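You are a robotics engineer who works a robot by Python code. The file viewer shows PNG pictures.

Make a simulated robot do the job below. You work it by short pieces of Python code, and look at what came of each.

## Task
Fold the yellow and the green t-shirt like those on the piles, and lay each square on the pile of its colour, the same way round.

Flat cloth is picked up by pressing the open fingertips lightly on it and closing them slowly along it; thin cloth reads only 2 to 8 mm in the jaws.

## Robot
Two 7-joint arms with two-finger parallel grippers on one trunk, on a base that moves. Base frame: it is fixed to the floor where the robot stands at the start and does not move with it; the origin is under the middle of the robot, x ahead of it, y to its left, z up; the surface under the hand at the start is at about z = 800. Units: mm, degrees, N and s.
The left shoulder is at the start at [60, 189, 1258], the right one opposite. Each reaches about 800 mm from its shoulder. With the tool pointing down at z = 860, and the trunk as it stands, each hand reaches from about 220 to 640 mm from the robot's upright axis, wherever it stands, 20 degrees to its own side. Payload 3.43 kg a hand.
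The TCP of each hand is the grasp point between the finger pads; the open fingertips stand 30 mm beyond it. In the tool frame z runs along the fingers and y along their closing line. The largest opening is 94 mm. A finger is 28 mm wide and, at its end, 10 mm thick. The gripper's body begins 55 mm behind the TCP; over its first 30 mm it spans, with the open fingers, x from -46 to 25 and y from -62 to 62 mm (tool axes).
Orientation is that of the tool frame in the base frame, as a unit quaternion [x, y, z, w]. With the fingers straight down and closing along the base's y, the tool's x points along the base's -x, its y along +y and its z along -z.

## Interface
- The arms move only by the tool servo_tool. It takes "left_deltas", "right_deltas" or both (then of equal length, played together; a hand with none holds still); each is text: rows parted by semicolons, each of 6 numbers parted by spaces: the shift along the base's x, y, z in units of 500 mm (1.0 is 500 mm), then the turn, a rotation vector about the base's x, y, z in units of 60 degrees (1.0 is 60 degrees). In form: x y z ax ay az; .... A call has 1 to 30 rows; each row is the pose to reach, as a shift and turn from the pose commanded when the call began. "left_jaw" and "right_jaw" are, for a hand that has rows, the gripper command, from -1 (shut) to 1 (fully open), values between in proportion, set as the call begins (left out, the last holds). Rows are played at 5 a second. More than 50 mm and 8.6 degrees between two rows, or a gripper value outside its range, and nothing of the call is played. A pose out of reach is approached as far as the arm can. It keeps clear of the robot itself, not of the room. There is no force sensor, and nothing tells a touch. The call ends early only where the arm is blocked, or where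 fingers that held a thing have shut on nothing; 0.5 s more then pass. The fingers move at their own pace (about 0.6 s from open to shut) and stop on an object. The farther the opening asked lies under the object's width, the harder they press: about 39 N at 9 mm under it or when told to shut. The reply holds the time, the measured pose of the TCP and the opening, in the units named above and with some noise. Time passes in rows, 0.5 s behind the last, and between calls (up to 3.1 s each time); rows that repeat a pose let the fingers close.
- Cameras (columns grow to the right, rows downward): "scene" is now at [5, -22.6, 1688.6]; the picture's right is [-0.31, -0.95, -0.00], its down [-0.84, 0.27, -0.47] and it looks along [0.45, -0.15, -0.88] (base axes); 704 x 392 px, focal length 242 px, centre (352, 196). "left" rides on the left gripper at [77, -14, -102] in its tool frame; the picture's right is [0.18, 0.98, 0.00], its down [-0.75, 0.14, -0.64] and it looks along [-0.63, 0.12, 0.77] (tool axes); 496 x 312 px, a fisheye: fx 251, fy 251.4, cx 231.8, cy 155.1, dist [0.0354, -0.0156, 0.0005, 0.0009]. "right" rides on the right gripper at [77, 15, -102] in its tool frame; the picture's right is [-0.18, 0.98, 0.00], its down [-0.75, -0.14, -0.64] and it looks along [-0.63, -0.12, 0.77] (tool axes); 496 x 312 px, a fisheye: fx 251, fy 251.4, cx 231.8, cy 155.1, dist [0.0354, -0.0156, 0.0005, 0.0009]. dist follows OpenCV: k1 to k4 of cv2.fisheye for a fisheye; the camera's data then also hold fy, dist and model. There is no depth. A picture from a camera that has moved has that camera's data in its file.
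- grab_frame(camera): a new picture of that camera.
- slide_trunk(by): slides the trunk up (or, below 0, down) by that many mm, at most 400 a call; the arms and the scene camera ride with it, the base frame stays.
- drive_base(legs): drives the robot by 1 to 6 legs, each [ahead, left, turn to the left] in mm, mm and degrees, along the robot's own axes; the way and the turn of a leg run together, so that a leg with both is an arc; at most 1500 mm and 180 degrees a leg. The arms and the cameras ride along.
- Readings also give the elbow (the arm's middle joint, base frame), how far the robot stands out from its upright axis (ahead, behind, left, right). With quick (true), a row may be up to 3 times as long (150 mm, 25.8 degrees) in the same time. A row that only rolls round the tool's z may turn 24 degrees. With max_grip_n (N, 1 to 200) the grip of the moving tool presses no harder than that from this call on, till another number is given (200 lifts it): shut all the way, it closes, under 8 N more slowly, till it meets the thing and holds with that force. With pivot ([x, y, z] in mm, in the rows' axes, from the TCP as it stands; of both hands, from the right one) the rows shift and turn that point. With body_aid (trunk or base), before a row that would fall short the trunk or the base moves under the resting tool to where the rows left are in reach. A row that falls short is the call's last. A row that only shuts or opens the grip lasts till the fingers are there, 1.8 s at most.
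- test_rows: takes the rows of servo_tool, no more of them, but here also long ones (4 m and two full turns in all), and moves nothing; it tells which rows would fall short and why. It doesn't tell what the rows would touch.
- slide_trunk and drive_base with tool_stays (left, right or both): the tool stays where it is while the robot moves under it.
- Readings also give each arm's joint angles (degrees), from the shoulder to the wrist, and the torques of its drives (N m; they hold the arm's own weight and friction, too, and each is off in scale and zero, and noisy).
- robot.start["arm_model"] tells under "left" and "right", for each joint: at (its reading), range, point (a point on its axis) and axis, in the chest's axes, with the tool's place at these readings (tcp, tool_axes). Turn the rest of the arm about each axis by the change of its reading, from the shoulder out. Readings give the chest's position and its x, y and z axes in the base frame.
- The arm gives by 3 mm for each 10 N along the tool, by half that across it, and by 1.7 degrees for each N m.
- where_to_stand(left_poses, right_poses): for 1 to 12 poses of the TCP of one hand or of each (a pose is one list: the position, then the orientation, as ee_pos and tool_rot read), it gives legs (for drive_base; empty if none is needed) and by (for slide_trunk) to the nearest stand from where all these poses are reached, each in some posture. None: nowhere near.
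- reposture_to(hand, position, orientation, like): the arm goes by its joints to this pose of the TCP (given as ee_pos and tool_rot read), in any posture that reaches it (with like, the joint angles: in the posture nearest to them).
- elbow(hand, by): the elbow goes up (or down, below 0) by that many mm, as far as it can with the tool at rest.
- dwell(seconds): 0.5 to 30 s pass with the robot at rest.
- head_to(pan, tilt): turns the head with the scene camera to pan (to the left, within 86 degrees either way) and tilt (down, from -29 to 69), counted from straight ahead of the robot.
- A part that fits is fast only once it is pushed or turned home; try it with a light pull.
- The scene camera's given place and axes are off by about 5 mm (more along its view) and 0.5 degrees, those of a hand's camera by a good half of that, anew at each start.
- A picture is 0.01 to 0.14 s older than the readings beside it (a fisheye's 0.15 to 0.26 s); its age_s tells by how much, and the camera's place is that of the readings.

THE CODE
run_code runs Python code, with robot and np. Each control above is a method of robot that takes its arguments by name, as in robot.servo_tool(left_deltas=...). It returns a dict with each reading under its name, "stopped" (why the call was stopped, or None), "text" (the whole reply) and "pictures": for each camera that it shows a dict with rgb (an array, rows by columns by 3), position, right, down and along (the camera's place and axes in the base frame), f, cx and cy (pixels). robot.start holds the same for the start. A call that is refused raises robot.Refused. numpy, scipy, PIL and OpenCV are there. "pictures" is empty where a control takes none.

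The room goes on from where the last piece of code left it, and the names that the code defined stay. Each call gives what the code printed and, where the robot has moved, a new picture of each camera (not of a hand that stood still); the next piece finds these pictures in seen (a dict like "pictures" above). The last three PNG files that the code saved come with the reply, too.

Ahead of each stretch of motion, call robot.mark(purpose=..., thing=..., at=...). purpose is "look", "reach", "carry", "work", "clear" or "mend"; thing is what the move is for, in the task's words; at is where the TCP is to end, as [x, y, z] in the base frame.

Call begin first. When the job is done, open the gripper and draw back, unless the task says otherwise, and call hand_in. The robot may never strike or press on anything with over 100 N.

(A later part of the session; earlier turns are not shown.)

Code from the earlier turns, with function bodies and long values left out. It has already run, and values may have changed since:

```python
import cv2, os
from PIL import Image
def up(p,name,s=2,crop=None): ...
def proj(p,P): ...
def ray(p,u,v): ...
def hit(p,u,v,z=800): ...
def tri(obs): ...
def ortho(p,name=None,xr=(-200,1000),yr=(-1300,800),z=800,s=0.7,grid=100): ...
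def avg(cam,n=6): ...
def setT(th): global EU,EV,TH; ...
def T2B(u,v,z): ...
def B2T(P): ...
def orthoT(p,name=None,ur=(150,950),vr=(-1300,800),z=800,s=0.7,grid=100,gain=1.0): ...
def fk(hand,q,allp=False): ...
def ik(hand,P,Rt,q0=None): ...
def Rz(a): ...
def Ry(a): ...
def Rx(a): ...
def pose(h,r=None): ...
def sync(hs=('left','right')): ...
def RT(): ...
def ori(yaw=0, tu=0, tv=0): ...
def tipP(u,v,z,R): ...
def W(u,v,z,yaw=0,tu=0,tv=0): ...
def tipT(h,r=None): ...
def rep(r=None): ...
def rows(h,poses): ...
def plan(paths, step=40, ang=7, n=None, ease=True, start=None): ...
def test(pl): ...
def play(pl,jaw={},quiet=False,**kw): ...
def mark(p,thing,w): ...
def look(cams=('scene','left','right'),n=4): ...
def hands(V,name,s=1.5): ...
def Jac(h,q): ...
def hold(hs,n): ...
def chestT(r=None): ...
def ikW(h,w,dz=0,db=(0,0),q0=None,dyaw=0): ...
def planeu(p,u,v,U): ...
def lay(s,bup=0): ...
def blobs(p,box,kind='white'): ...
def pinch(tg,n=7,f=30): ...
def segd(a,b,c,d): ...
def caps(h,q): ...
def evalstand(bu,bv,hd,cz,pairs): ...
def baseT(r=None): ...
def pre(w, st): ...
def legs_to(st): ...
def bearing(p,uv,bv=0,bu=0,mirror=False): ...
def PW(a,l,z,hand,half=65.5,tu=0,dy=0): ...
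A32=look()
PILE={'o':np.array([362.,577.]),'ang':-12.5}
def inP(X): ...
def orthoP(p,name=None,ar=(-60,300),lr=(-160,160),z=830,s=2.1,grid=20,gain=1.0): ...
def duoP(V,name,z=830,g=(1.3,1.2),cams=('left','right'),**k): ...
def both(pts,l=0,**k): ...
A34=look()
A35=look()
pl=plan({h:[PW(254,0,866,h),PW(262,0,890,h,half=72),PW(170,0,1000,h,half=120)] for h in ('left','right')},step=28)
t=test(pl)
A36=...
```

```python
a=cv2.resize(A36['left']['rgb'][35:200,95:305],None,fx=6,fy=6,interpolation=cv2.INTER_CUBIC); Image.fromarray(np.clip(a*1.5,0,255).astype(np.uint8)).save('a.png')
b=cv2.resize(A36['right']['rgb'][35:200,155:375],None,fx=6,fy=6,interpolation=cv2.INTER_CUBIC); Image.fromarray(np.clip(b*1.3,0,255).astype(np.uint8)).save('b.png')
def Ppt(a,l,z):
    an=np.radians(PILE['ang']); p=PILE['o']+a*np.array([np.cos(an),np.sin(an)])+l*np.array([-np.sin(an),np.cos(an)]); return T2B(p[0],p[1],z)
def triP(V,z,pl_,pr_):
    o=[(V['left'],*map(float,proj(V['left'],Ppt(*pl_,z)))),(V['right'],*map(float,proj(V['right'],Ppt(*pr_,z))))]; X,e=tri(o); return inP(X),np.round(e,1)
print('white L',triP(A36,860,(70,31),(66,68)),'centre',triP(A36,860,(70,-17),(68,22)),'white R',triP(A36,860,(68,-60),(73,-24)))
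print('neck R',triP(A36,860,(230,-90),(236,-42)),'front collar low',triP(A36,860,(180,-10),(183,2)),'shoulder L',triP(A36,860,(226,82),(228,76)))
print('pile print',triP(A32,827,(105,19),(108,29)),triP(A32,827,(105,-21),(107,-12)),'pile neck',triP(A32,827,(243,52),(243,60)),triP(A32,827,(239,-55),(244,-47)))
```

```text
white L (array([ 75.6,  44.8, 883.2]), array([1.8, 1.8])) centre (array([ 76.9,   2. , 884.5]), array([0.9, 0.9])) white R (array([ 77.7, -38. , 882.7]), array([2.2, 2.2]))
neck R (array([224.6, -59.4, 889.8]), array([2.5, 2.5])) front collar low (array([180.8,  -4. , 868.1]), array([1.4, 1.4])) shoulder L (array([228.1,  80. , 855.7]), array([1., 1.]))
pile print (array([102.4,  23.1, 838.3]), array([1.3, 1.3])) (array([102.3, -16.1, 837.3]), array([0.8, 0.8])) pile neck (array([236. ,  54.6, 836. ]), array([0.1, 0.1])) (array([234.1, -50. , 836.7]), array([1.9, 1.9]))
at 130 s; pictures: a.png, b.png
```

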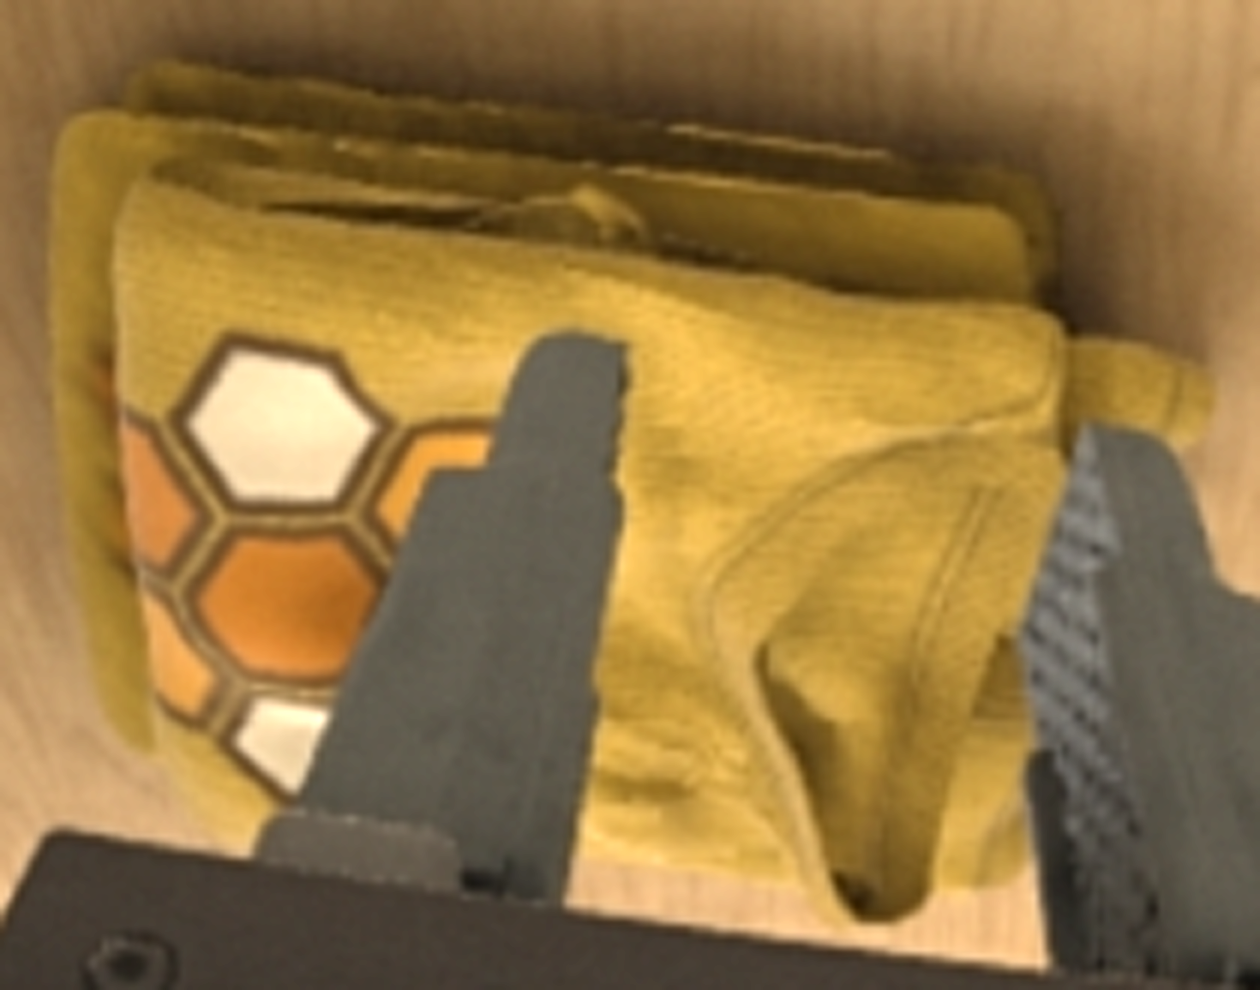

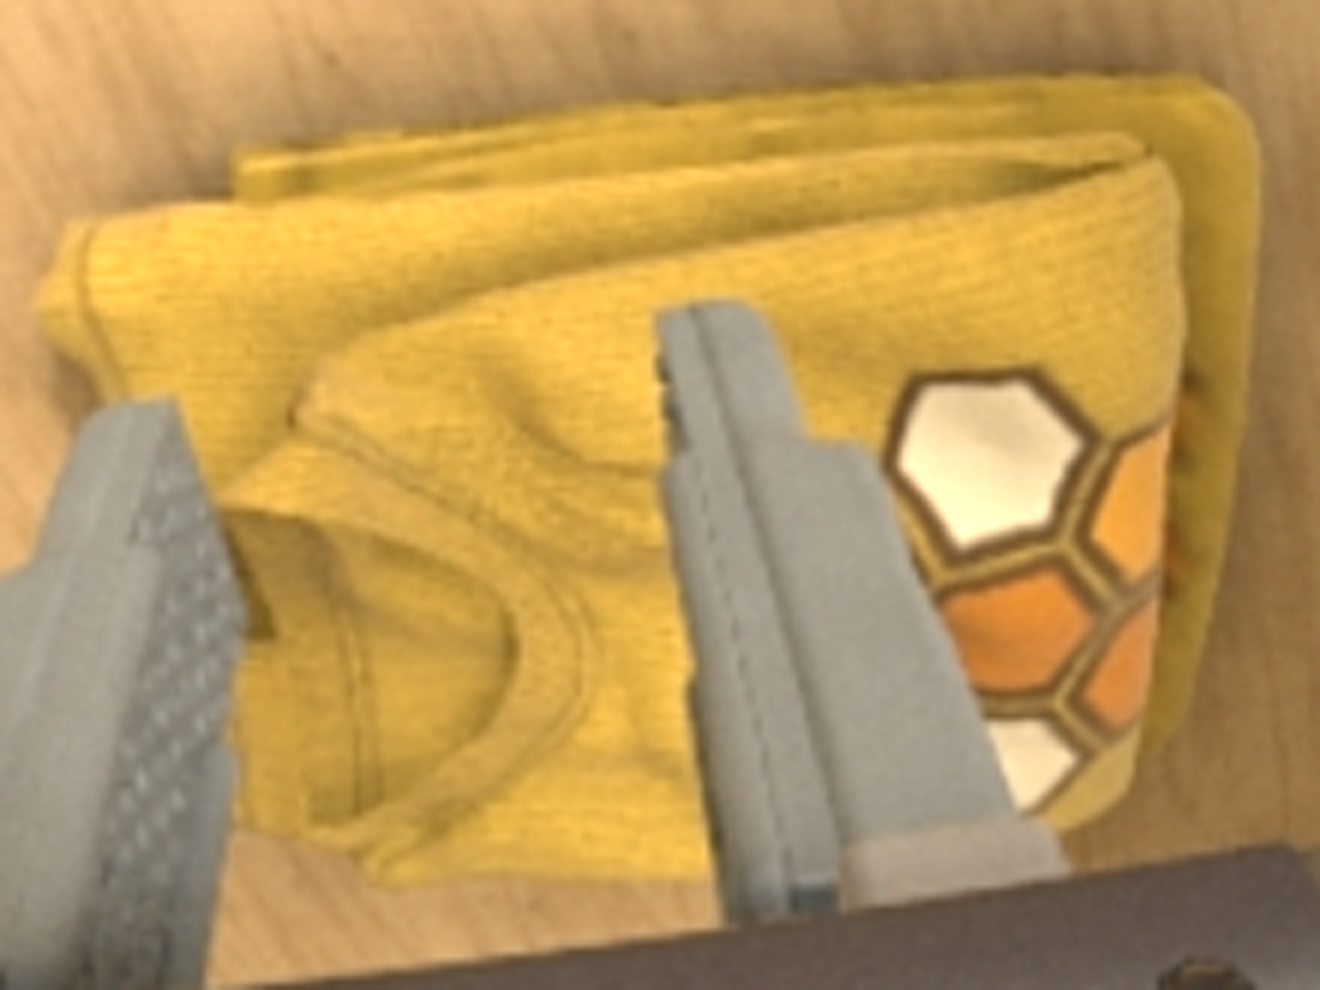

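```python
def P1(a,l,z,hand,**k): return PW(a,l,z,hand,half=0,**k)
mark('work','yellow t-shirt',P1(100,0,846,'right'))
pl=plan({'right':[P1(115,-20,930,'right'),P1(102,0,890,'right'),P1(100,0,847,'right')]},step=24)
t=test(pl)
if 'every row' in t['text']:
    r=play(pl,jaw={'right':72})
    A37=look()
    hands(A37,'a.png'); duoP(A37,'b.png',z=850)
```

```text
11 rows: every row is in reach
t 132.7 stopped None base [209.4, 408.5, -20.3] chest [210.7, 409.0, 1305.8] out [540.0, 260.0, 320.0, 280.0]
left tip [554.1 658.3 999.9] err [-0.3 -1.  -0.1] [-0.1  0.1 -0.2] w 45.6 q [3.2, 40.1, 28.3, 81.9, 0.2, 29.6, -105.1] tq [-0.44, -19.41, -10.85, -3.66, -0.16, 0.15, -0.01]
right tip [460.9 557.2 852.1] err [ 0.8 -0.1  5.1] [0.1 0.1 0. ] w 71.8 q [-41.6, 69.5, 23.0, 63.3, 0.4, 24.1, -37.3] tq [0.35, -9.22, -4.0, -1.29, 0.12, -0.27, -0.02]
at 133 s; pictures: scene, right, a.png, b.png
```

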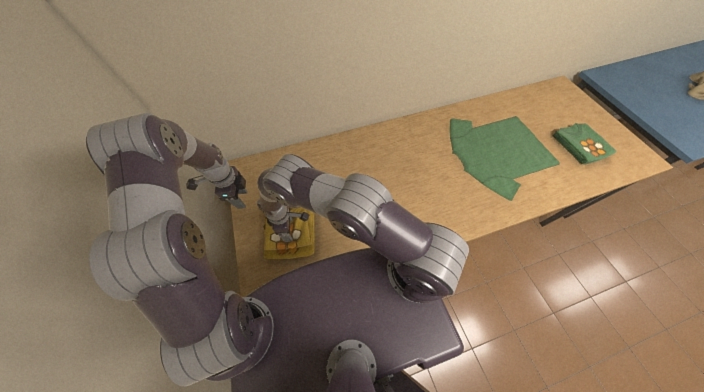

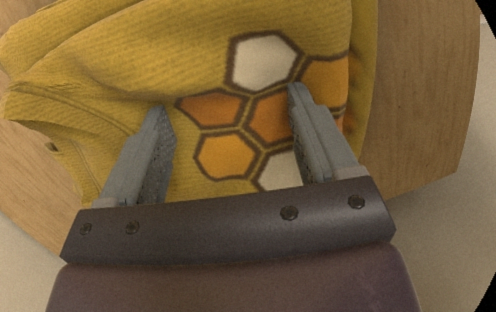

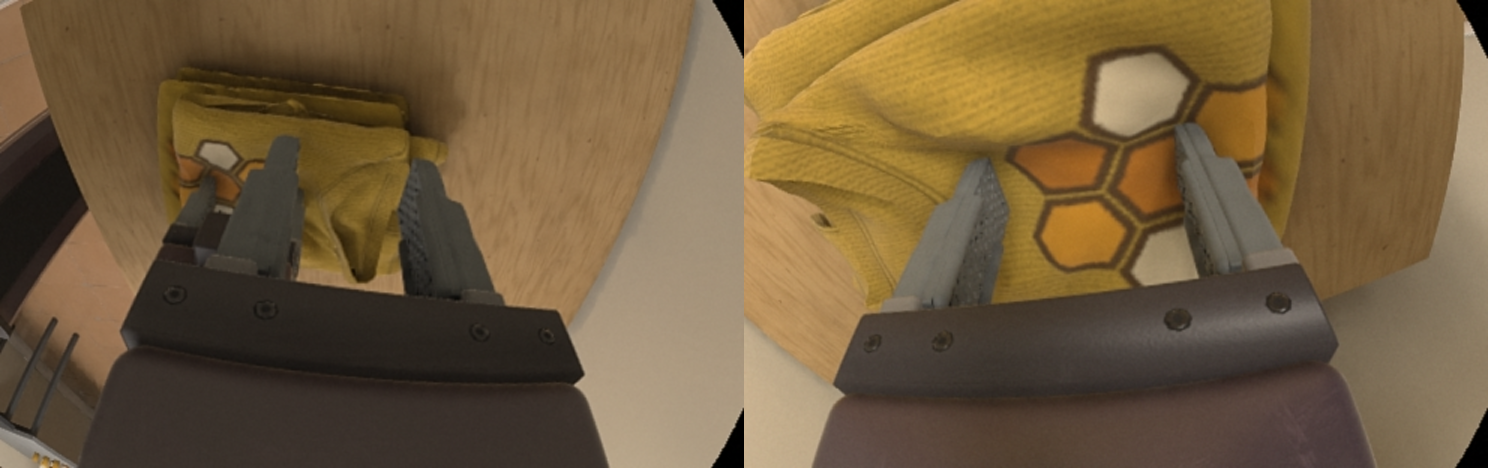

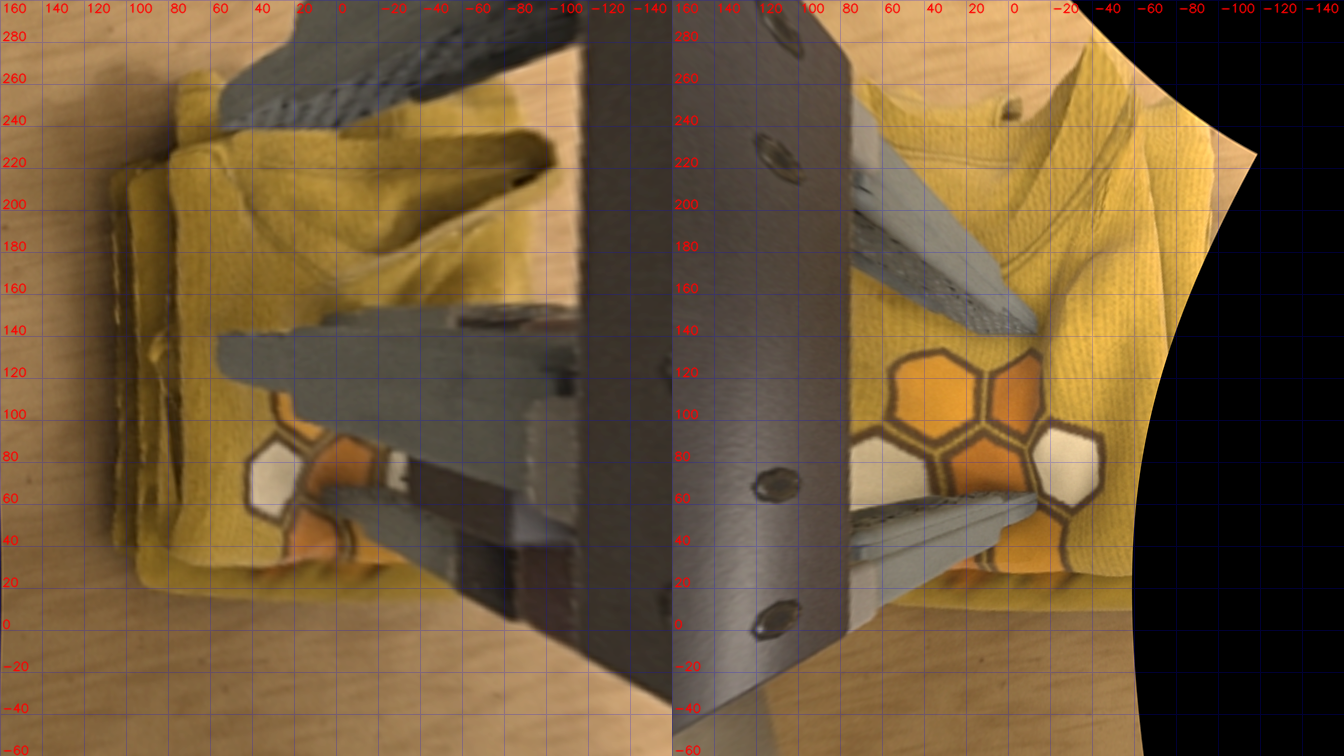

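```python
mark('carry','yellow t-shirt',P1(82,0,849,'right'))
r=play({'right':[P1(96,0,849,'right'),P1(92,0,849,'right'),P1(89,0,849,'right')]})
A38=look()
Image.fromarray(np.hstack([orthoP(V['left'],z=845,gain=1.4) for V in (A37,A38)])).save('a.png')
Image.fromarray(np.hstack([orthoP(V['right'],z=845,gain=1.2) for V in (A37,A38)])).save('b.png')
```

```text
t 133.6 stopped None base [209.5, 408.5, -20.3] chest [212.1, 408.8, 1305.5] out [540.0, 260.0, 320.0, 280.0]
left tip [555.3 658.3 999.8] err [ 1.  -0.9 -0.2] [-0.2  0.1 -0.2] w 45.6 q [3.2, 40.0, 28.4, 82.0, 0.2, 29.6, -105.1] tq [-0.37, -19.84, -10.61, -3.52, -0.12, 0.09, -0.03]
right tip [453.5 560.3 852.2] err [4.  0.4 3.2] [ 0.3 -0.4  0. ] w 71.8 q [-42.8, 68.2, 24.0, 64.9, -0.3, 22.3, -35.5] tq [-1.62, -9.26, -3.28, -0.12, 0.39, 0.58, 0.08]
at 134 s; pictures: scene, right, a.png, b.png
```

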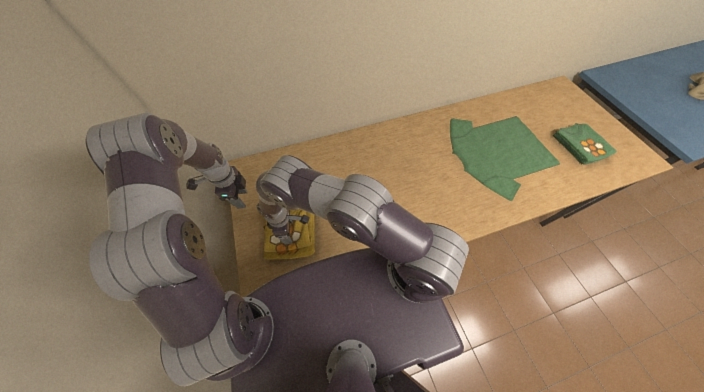

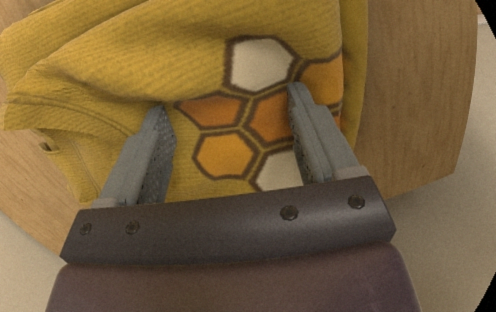

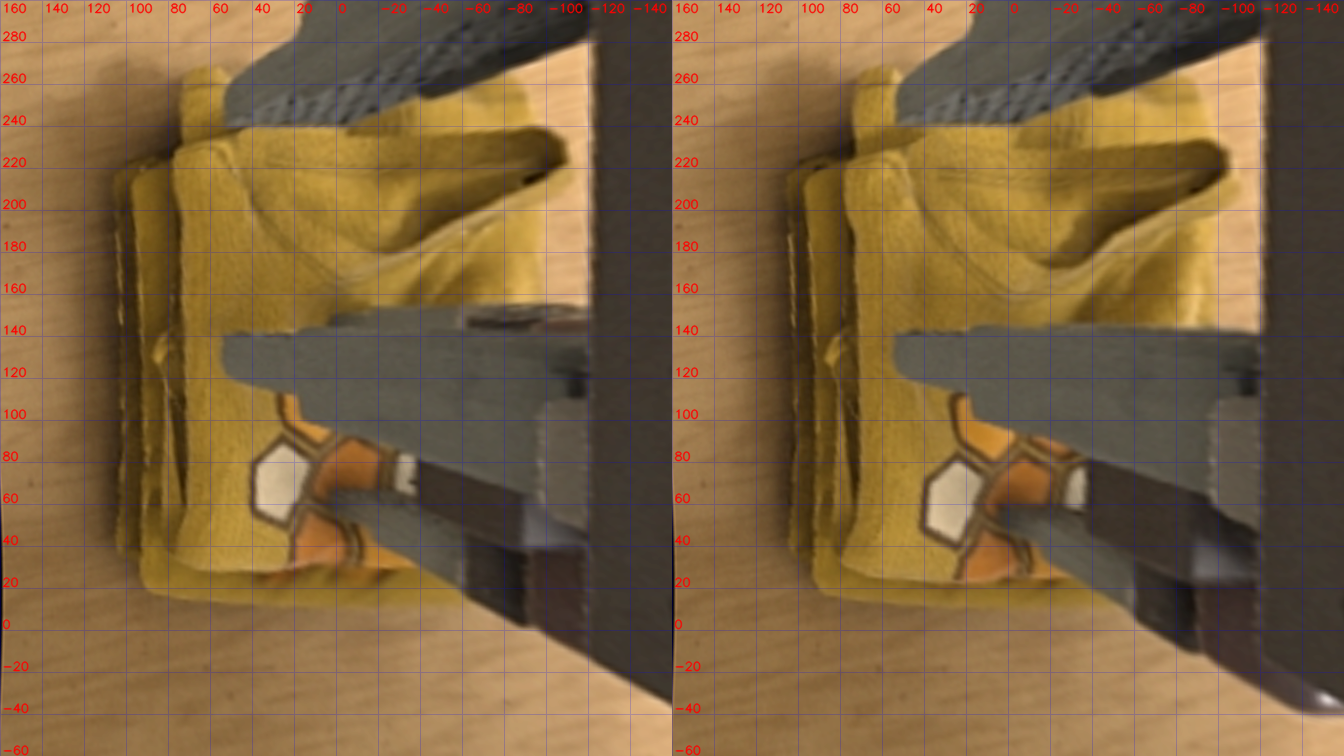

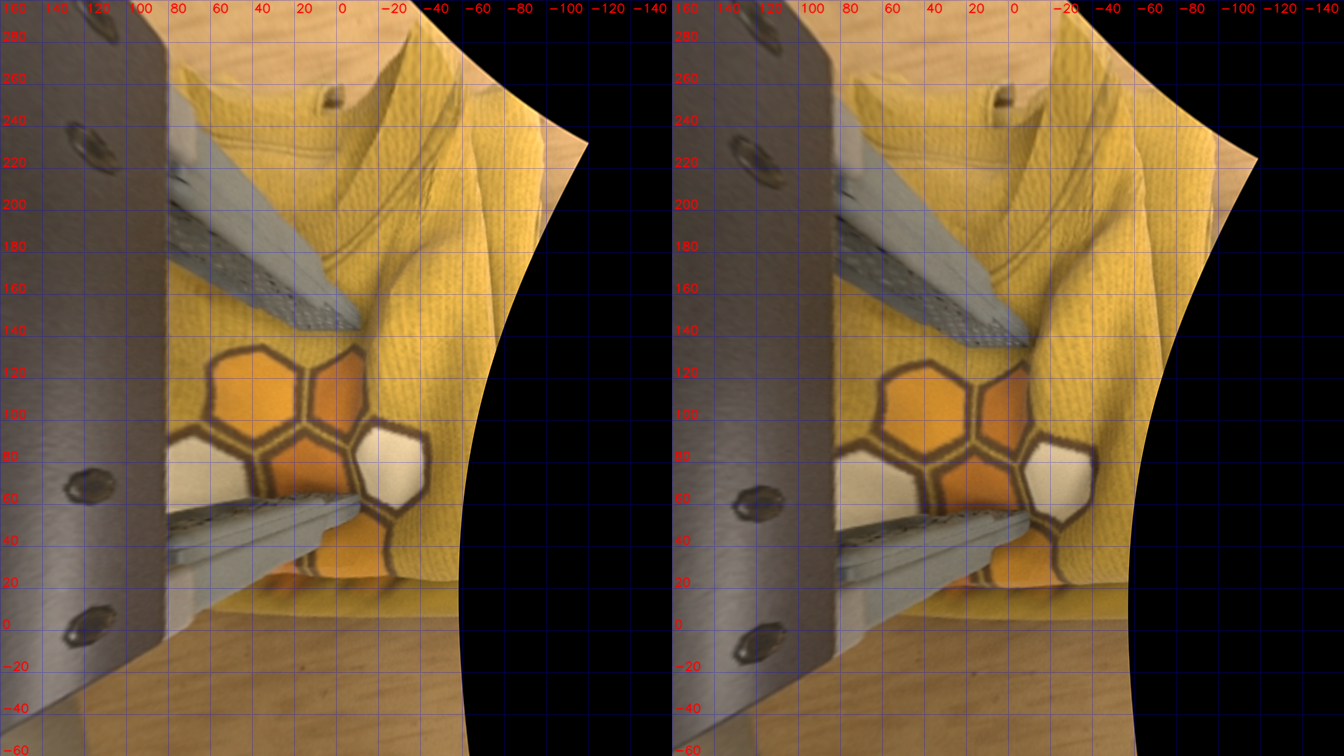

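```python
mark('mend','yellow t-shirt',P1(123,0,850,'right'))
r=play({'right':[P1(a,-(a-92)*0.1,850,'right') for a in (96,103,110,117,124)]})
A39=look()
Image.fromarray(np.hstack([orthoP(V['left'],z=845,gain=1.4) for V in (A38,A39)])).save('a.png')
hands(A39,'b.png')
```

```text
t 135.3 stopped None base [209.4, 408.5, -20.3] chest [210.6, 409.5, 1305.6] out [540.0, 260.0, 320.0, 280.0]
left tip [ 554.8  658.7 1000. ] err [ 0.4 -0.5  0. ] [-0.2  0.1 -0.2] w 45.6 q [3.2, 40.2, 28.3, 81.8, 0.2, 29.7, -105.0] tq [-0.38, -20.13, -10.48, -3.53, -0.11, 0.04, -0.03]
right tip [481.9 549.5 852.1] err [-0.8  0.4  2.1] [0.2 0.3 0. ] w 71.6 q [-39.0, 71.4, 21.3, 60.6, 0.8, 26.6, -40.2] tq [2.91, -11.23, -6.34, -3.24, -0.49, -0.58, 0.0]
at 135 s; pictures: scene, right, a.png, b.png
```

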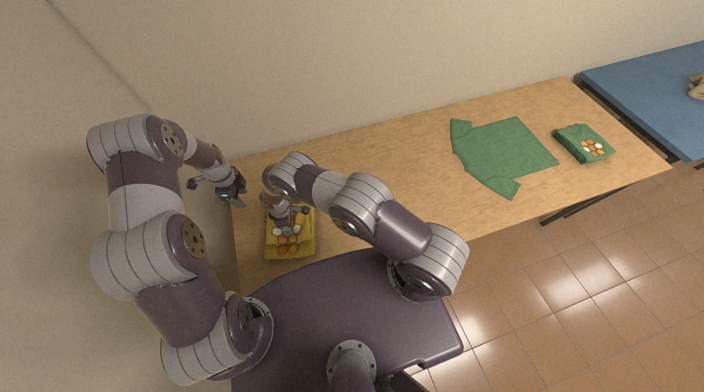

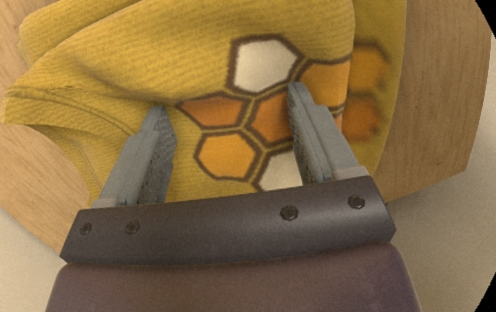

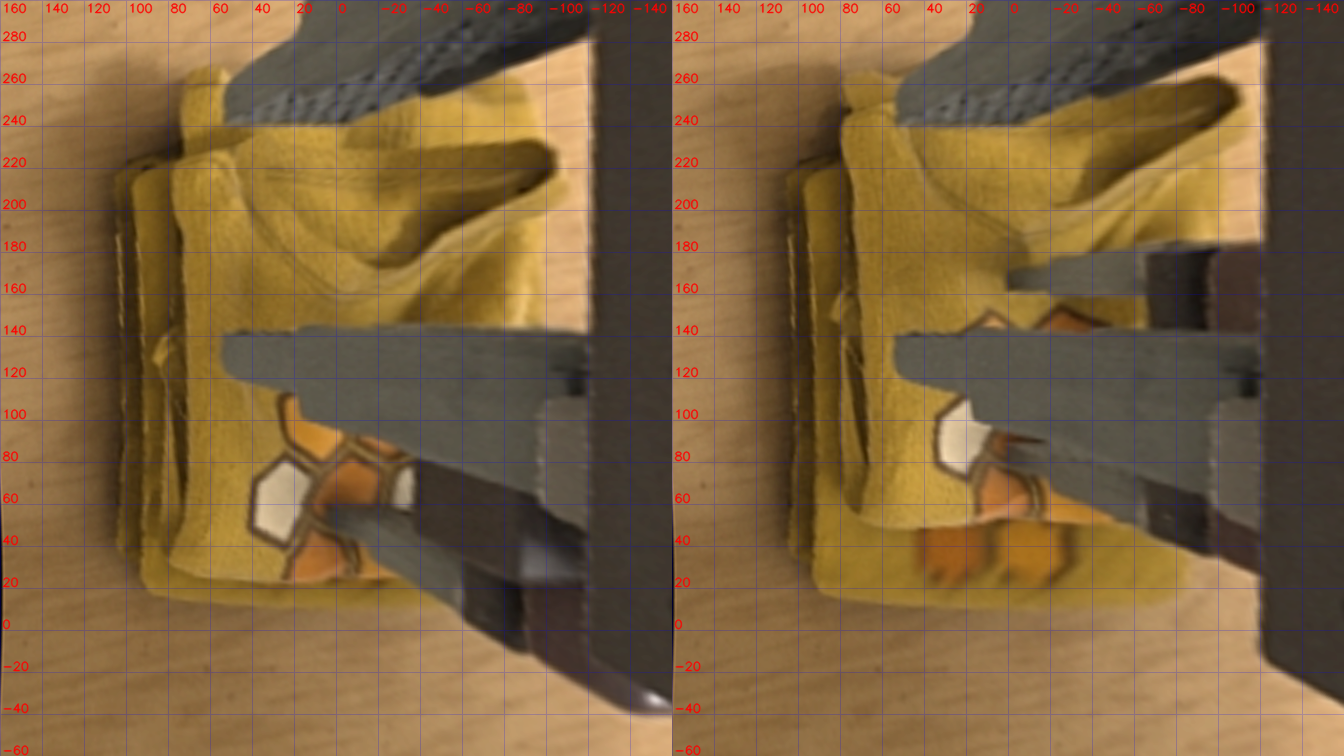

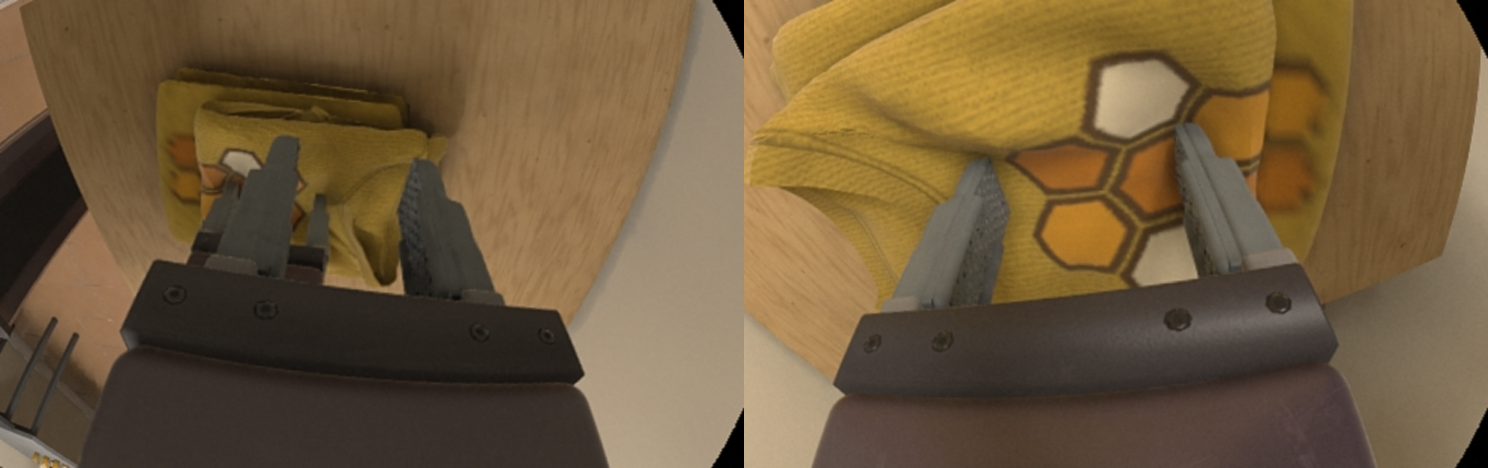

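```python
mark('mend','yellow t-shirt',PW(62,-3,845,'left',half=58))
pl=plan({'right':[P1(120,-8,895,'right'),PW(80,-3,915,'right',half=58),PW(62,-3,900,'right',half=58)],
         'left':[P1(150,110,985,'left'),PW(85,10,930,'left',half=62),PW(62,-3,900,'left',half=58)]},step=28)
t=test(pl)
if 'every row' in t['text']:
    r=play(pl,jaw={'left':38,'right':38})
    A40=look()
    hands(A40,'a.png'); duoP(A40,'b.png',z=850); orthoP(A40['scene'],'c.png',z=850,gain=1.3)
```

```text
8 rows: every row is in reach
t 137.4 stopped None base [209.4, 408.5, -20.3] chest [211.8, 408.9, 1305.6] out [420.0, 260.0, 280.0, 280.0]
left tip [435.2 618.5 899.7] err [ 0.4 -0.7 -0.3] [-0.1  0.1 -0.2] w 37.8 q [-3.5, 40.9, 44.1, 93.4, 1.6, 1.6, -99.7] tq [-0.22, -17.57, -7.51, -1.29, -0.01, 0.1, -0.05]
right tip [409.8 505.7 899.6] err [ 0.2 -0.4 -0.4] [0.2 0.3 0. ] w 37.5 q [-40.7, 50.0, 33.2, 84.4, 1.1, 12.4, -39.0] tq [0.62, -11.96, -7.12, -2.13, 0.08, 0.14, 0.01]
at 137 s; pictures: scene, right, left, a.png, b.png, c.png
```

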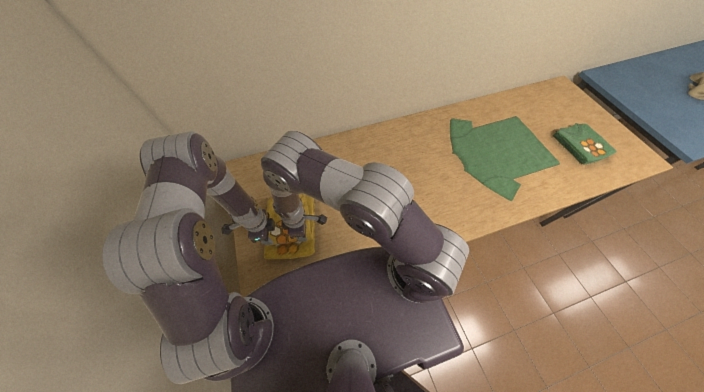

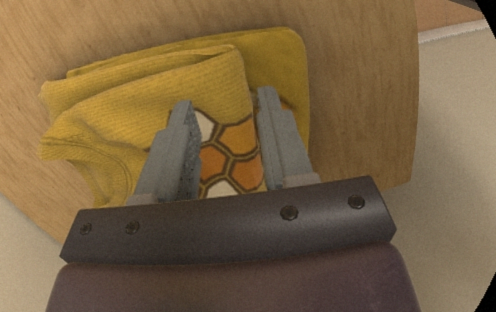

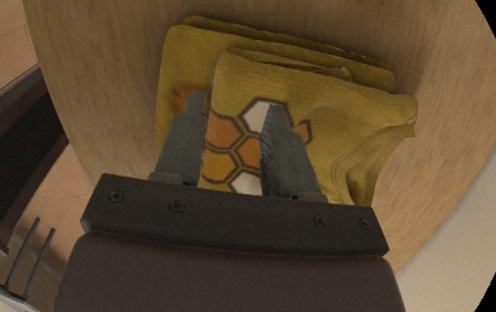

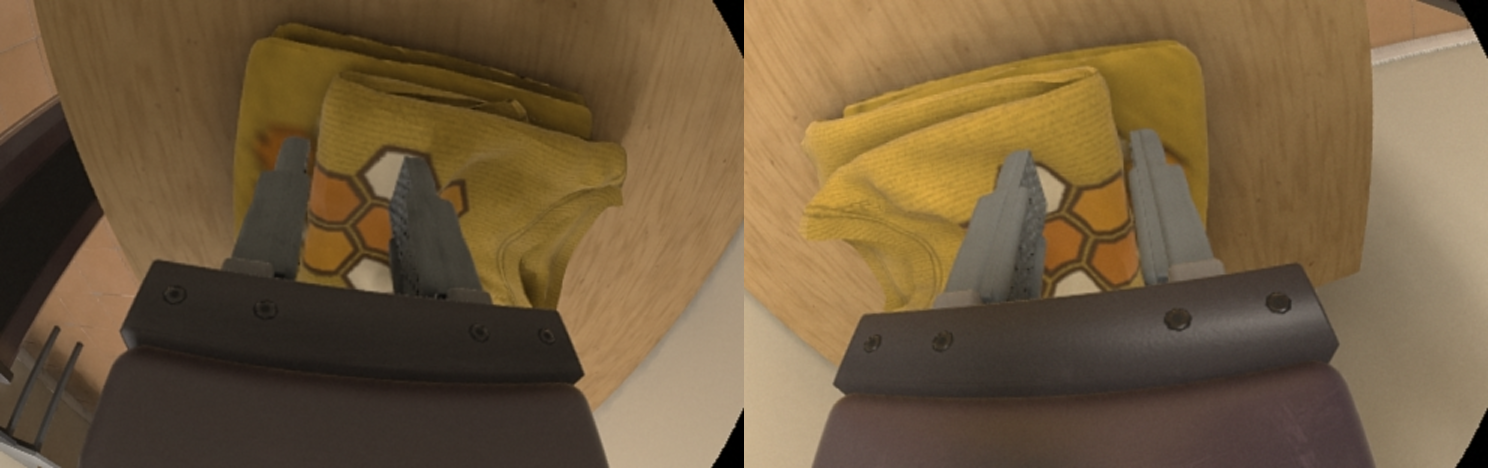

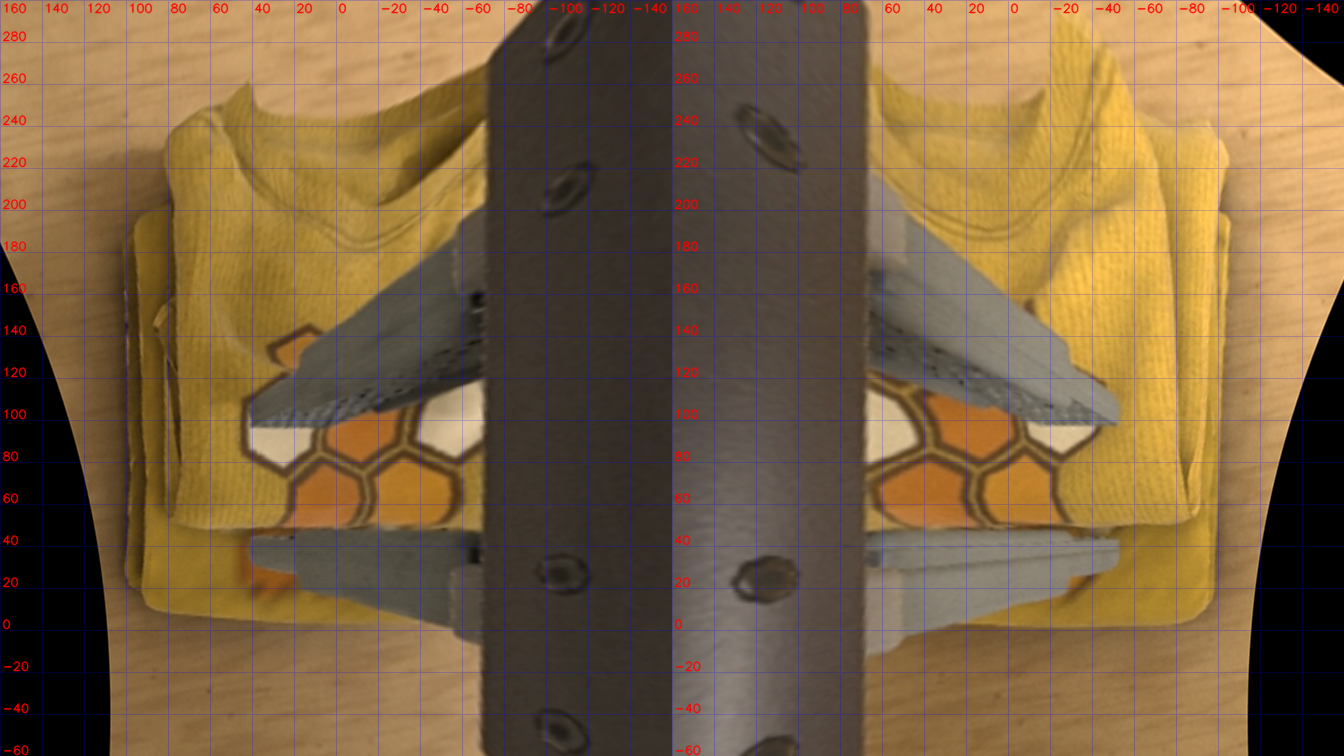

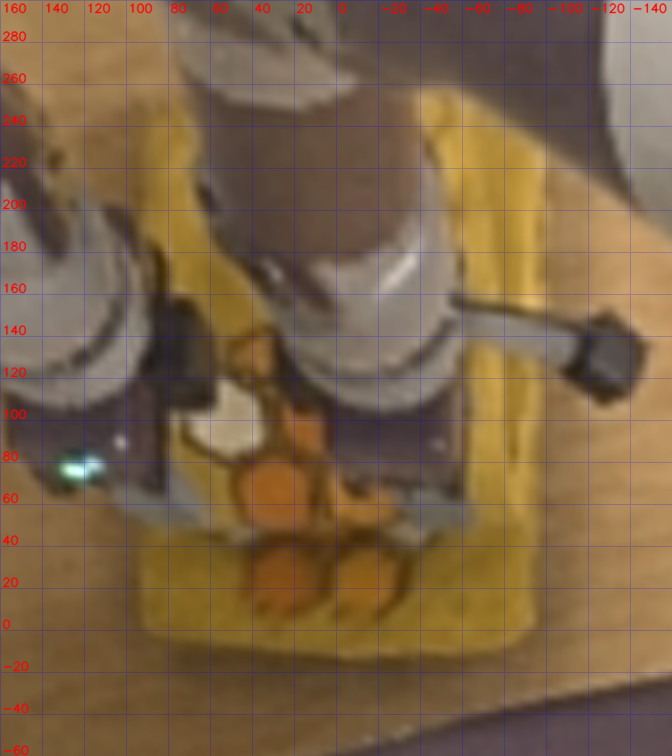

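```python
pl=plan({'left':[PW(61,-3,842,'left',half=58)],'right':[PW(61,-3,844,'right',half=58)]},step=18)
r=play(pl)
pl={h:[PW(a,-3,z,h,half=58) for a in (61,62,64,66,68,70,70)] for h,z in (('left',842),('right',844))}
r=play(pl,jaw={'left':0,'right':0},max_grip_n=20)
A41=look(('left','right')); hands(A41,'a.png')
```

```text
t 138.8 stopped None base [209.4, 408.5, -20.3] chest [208.3, 409.3, 1306.4] out [420.0, 260.0, 280.0, 280.0]
left tip [435.4 617.7 846.8] err [ 1.2 -1.7  4.8] [-0.  -0.7 -0.1] w 37.5 q [-3.5, 51.1, 45.8, 83.9, -0.2, -1.5, -97.9] tq [-0.49, -11.64, -3.71, -0.53, -0.16, 0.19, 0.0]
right tip [409.7 505.8 849.5] err [ 0.7 -0.6  5.5] [ 0.4 -0.5  0. ] w 37.5 q [-40.7, 59.6, 33.2, 77.1, 0.0, 9.6, -37.8] tq [0.17, -7.0, -2.02, 0.22, 0.05, 0.23, 0.02]
t 142.5 stopped None base [209.4, 408.5, -20.3] chest [207.3, 410.7, 1305.8] out [430.0, 260.0, 280.0, 280.0]
left tip [439.7 617.5 846.6] err [-2.8  0.   4.6] [ 0.1  0.4 -0.3] w 7.8 q [-3.6, 52.5, 43.5, 83.4, 1.9, 1.1, -100.0] tq [-0.61, -14.81, -7.56, -3.06, -0.08, -1.67, 0.0]
right tip [415.2 505.6 849.3] err [-2.2  1.3  5.3] [0.1 0.2 0.1] w 5.1 q [-39.8, 60.5, 32.2, 75.9, 1.6, 11.7, -40.4] tq [3.0, -8.8, -4.76, -2.24, -0.28, -0.73, 0.03]
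at 143 s; pictures: scene, right, left, a.png
```

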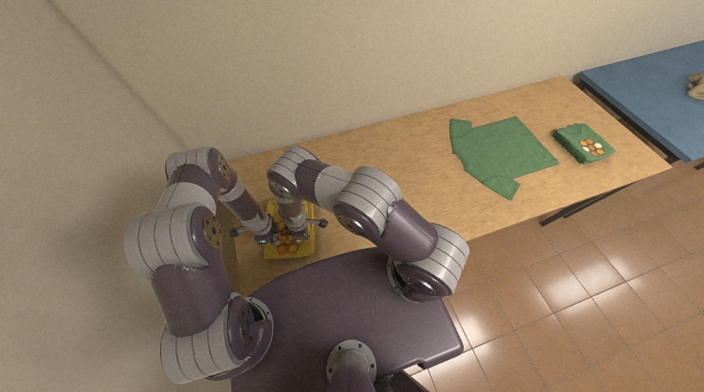

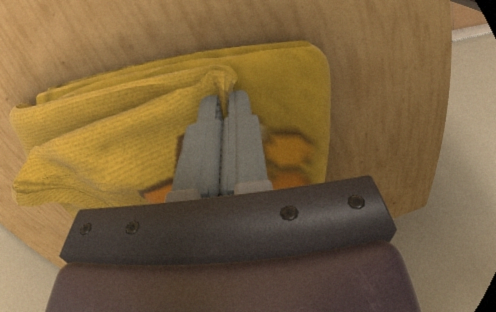

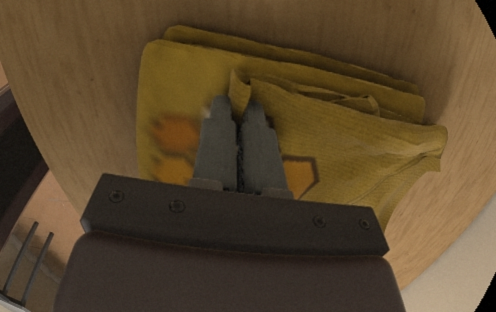

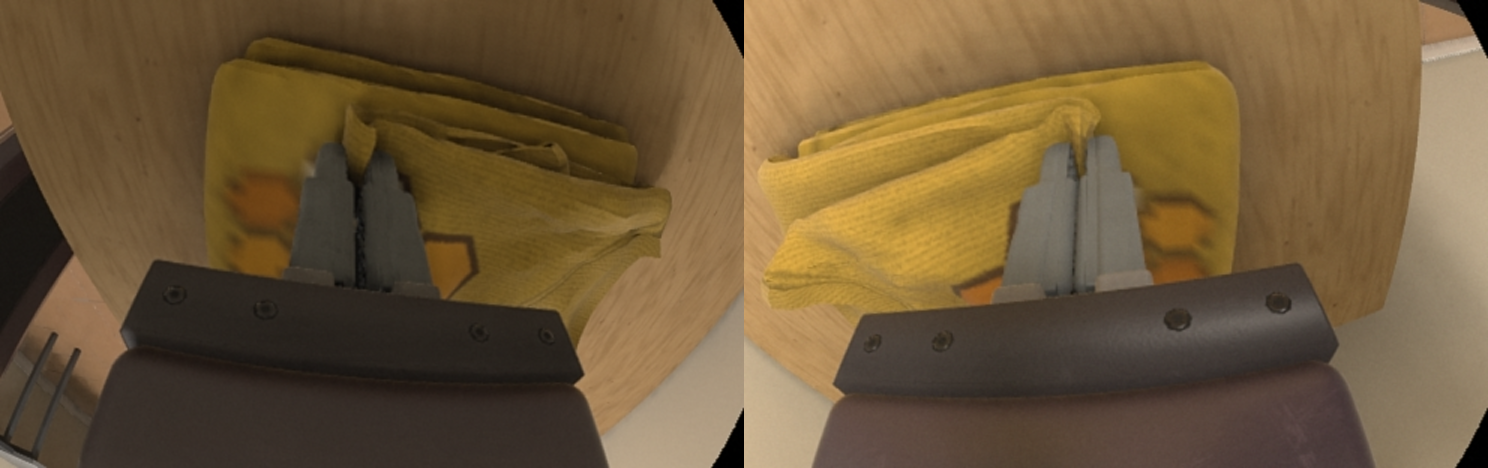

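```python
mark('mend','yellow t-shirt',PW(27,0,853,'left',half=58))
pl={h:[PW(a,l,z+dz,h,half=58) for a,l,dz in ((66,-3,4),(58,-2,7),(46,-1,7),(34,0,6),(26,0,5))] for h,z in (('left',847),('right',850))}
r=play(pl)
A42=look(); hands(A42,'a.png'); duoP(A42,'b.png',z=848); orthoP(A42['scene'],'c.png',z=848,gain=1.3)
```

```text
t 144.2 stopped None base [209.4, 408.5, -20.3] chest [211.6, 408.8, 1306.8] out [400.0, 260.0, 290.0, 280.0]
left tip [401.2 628.9 852.5] err [ 0.9 -1.   0.5] [-0.1  0.1 -0.1] w 6.5 q [-1.8, 45.2, 53.3, 87.0, -0.4, -5.7, -99.3] tq [-0.19, -14.87, -5.84, -0.34, 0.0, 0.59, -0.09]
right tip [375.7 516.5 855.5] err [ 0.6 -0.2  0.5] [-0.1  0.2  0. ] w 5.1 q [-45.6, 56.5, 35.3, 81.2, 0.9, 7.1, -33.9] tq [0.73, -11.14, -5.55, -1.04, 0.06, 0.42, 0.0]
at 144 s; pictures: scene, right, left, a.png, b.png, c.png
```

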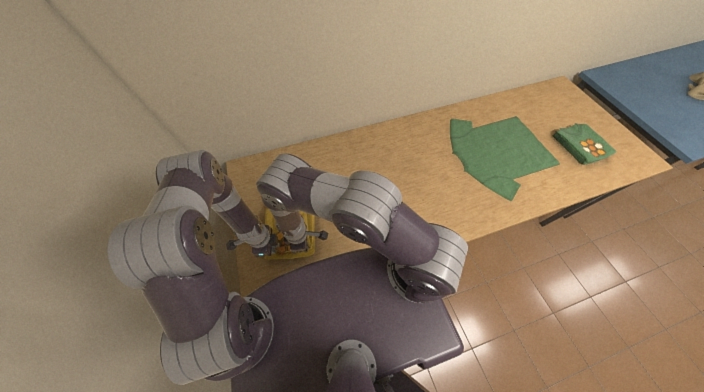

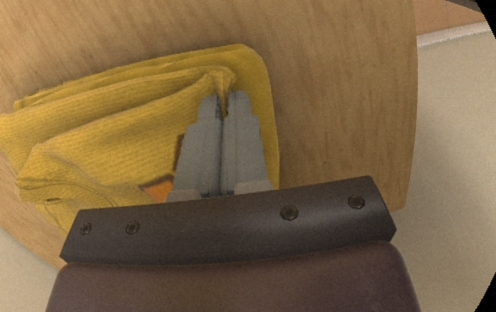

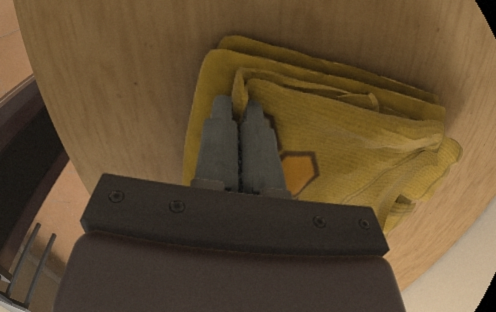

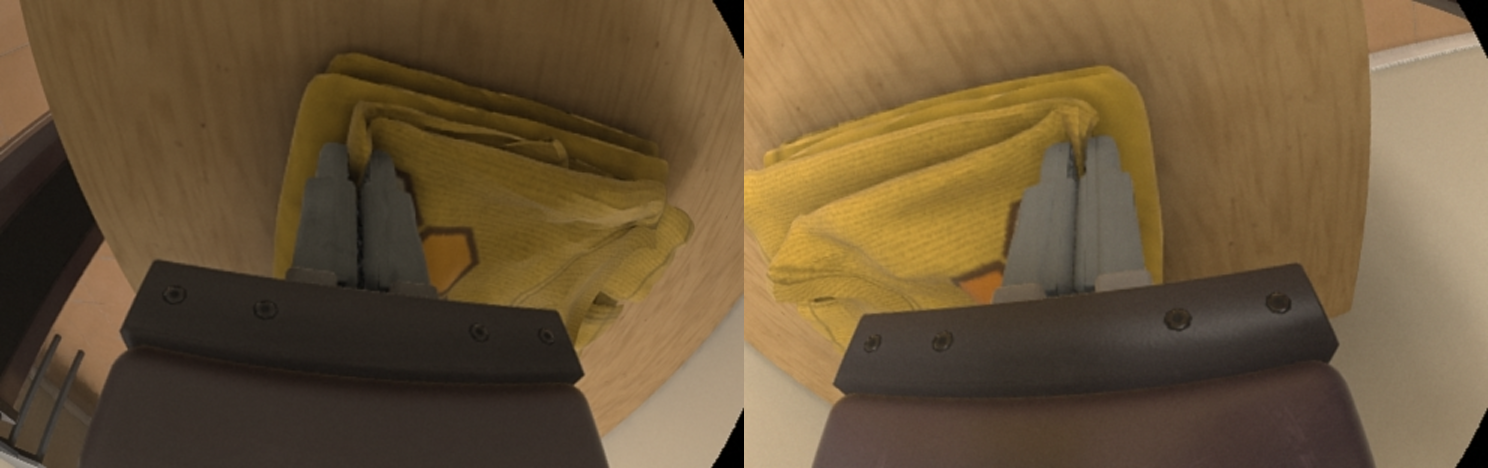

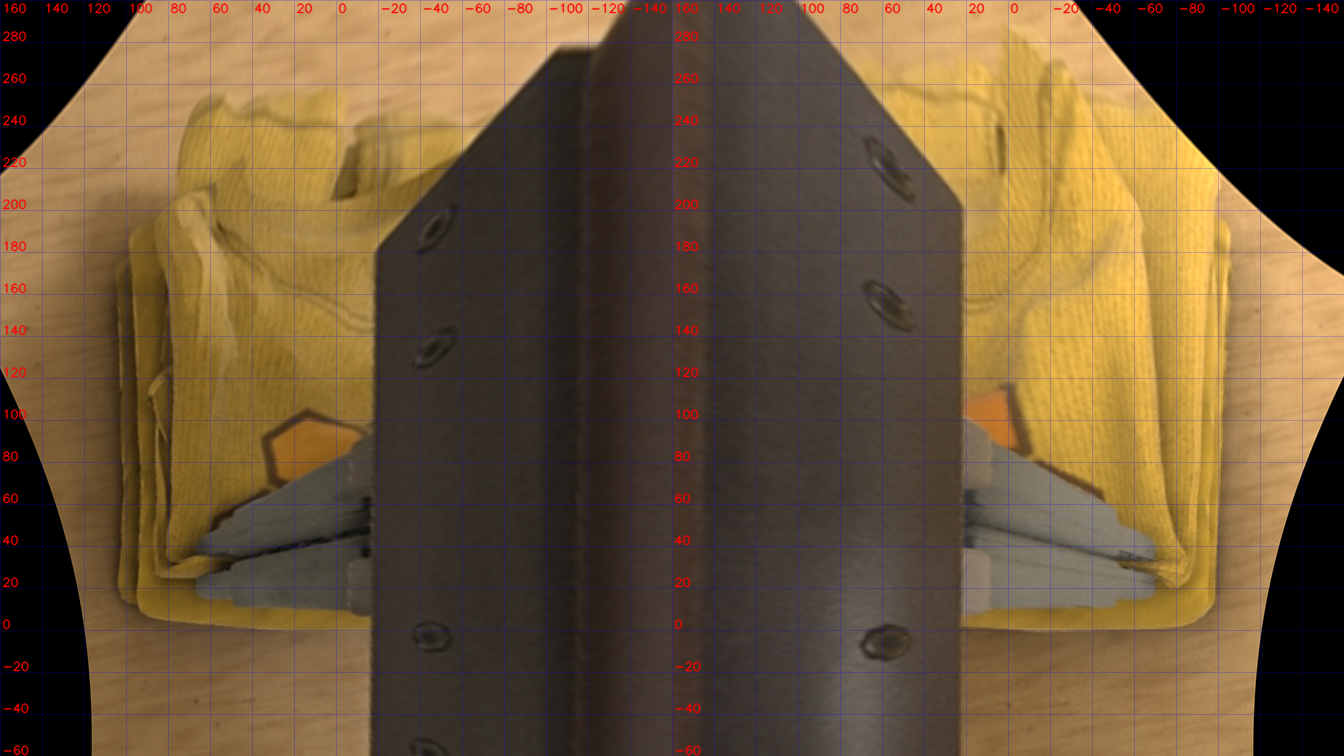

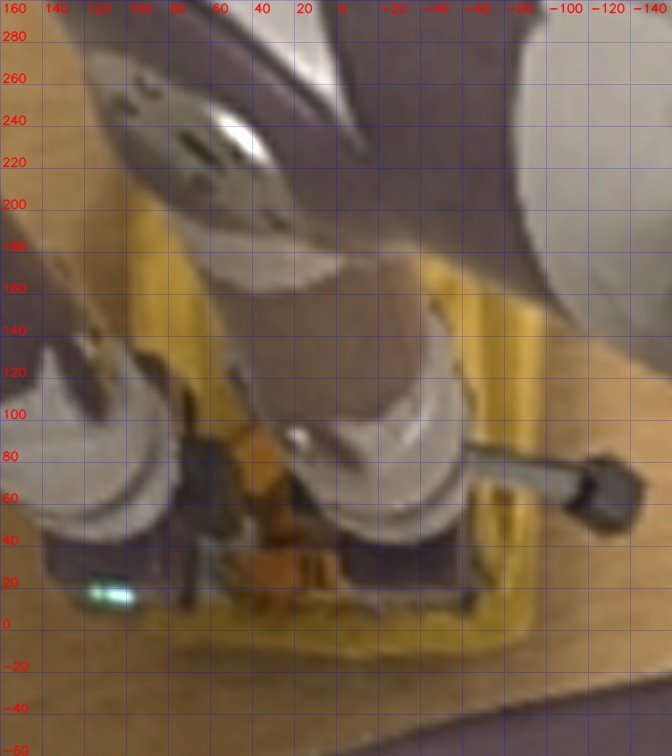

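```python
r=play({h:[PW(a,0,z,h,half=58) for a in (20,14)] for h,z in (('left',852),('right',855))},quiet=True)
r=play({h:[PW(a,0,z,h,half=58) for a in (8,0,-4)] for h,z in (('left',852),('right',855))},jaw={'left':42,'right':42},max_grip_n=200,quiet=True)
mark('reach','yellow t-shirt',PW(180,0,860,'left',half=60))
pl=plan(both([(-4,890),(70,935),(165,935)],half=62),step=32)
r=play(pl)
A43=look(); hands(A43,'a.png'); duoP(A43,'b.png',z=858); orthoP(A43['scene'],'c.png',z=852,gain=1.3)
```

```text
t 149.2 stopped None base [209.4, 408.5, -20.3] chest [212.4, 408.2, 1309.1] out [520.0, 260.0, 270.0, 280.0]
left tip [537.6 602.3 934.5] err [ 0.7 -1.3 -0.5] [-0.2  0.2 -0.3] w 41.6 q [-4.4, 48.4, 30.7, 79.9, 0.5, 21.1, -97.7] tq [-0.25, -21.09, -9.53, -2.66, -0.03, -0.05, -0.06]
right tip [510.  481.6 934.5] err [-0.1 -1.2 -0.5] [0.2 0.1 0.1] w 42.1 q [-30.1, 53.8, 26.2, 73.0, 0.4, 26.8, -48.9] tq [0.01, -13.81, -7.54, -2.98, -0.05, 0.0, 0.06]
at 149 s; pictures: scene, right, left, a.png, b.png, c.png
```

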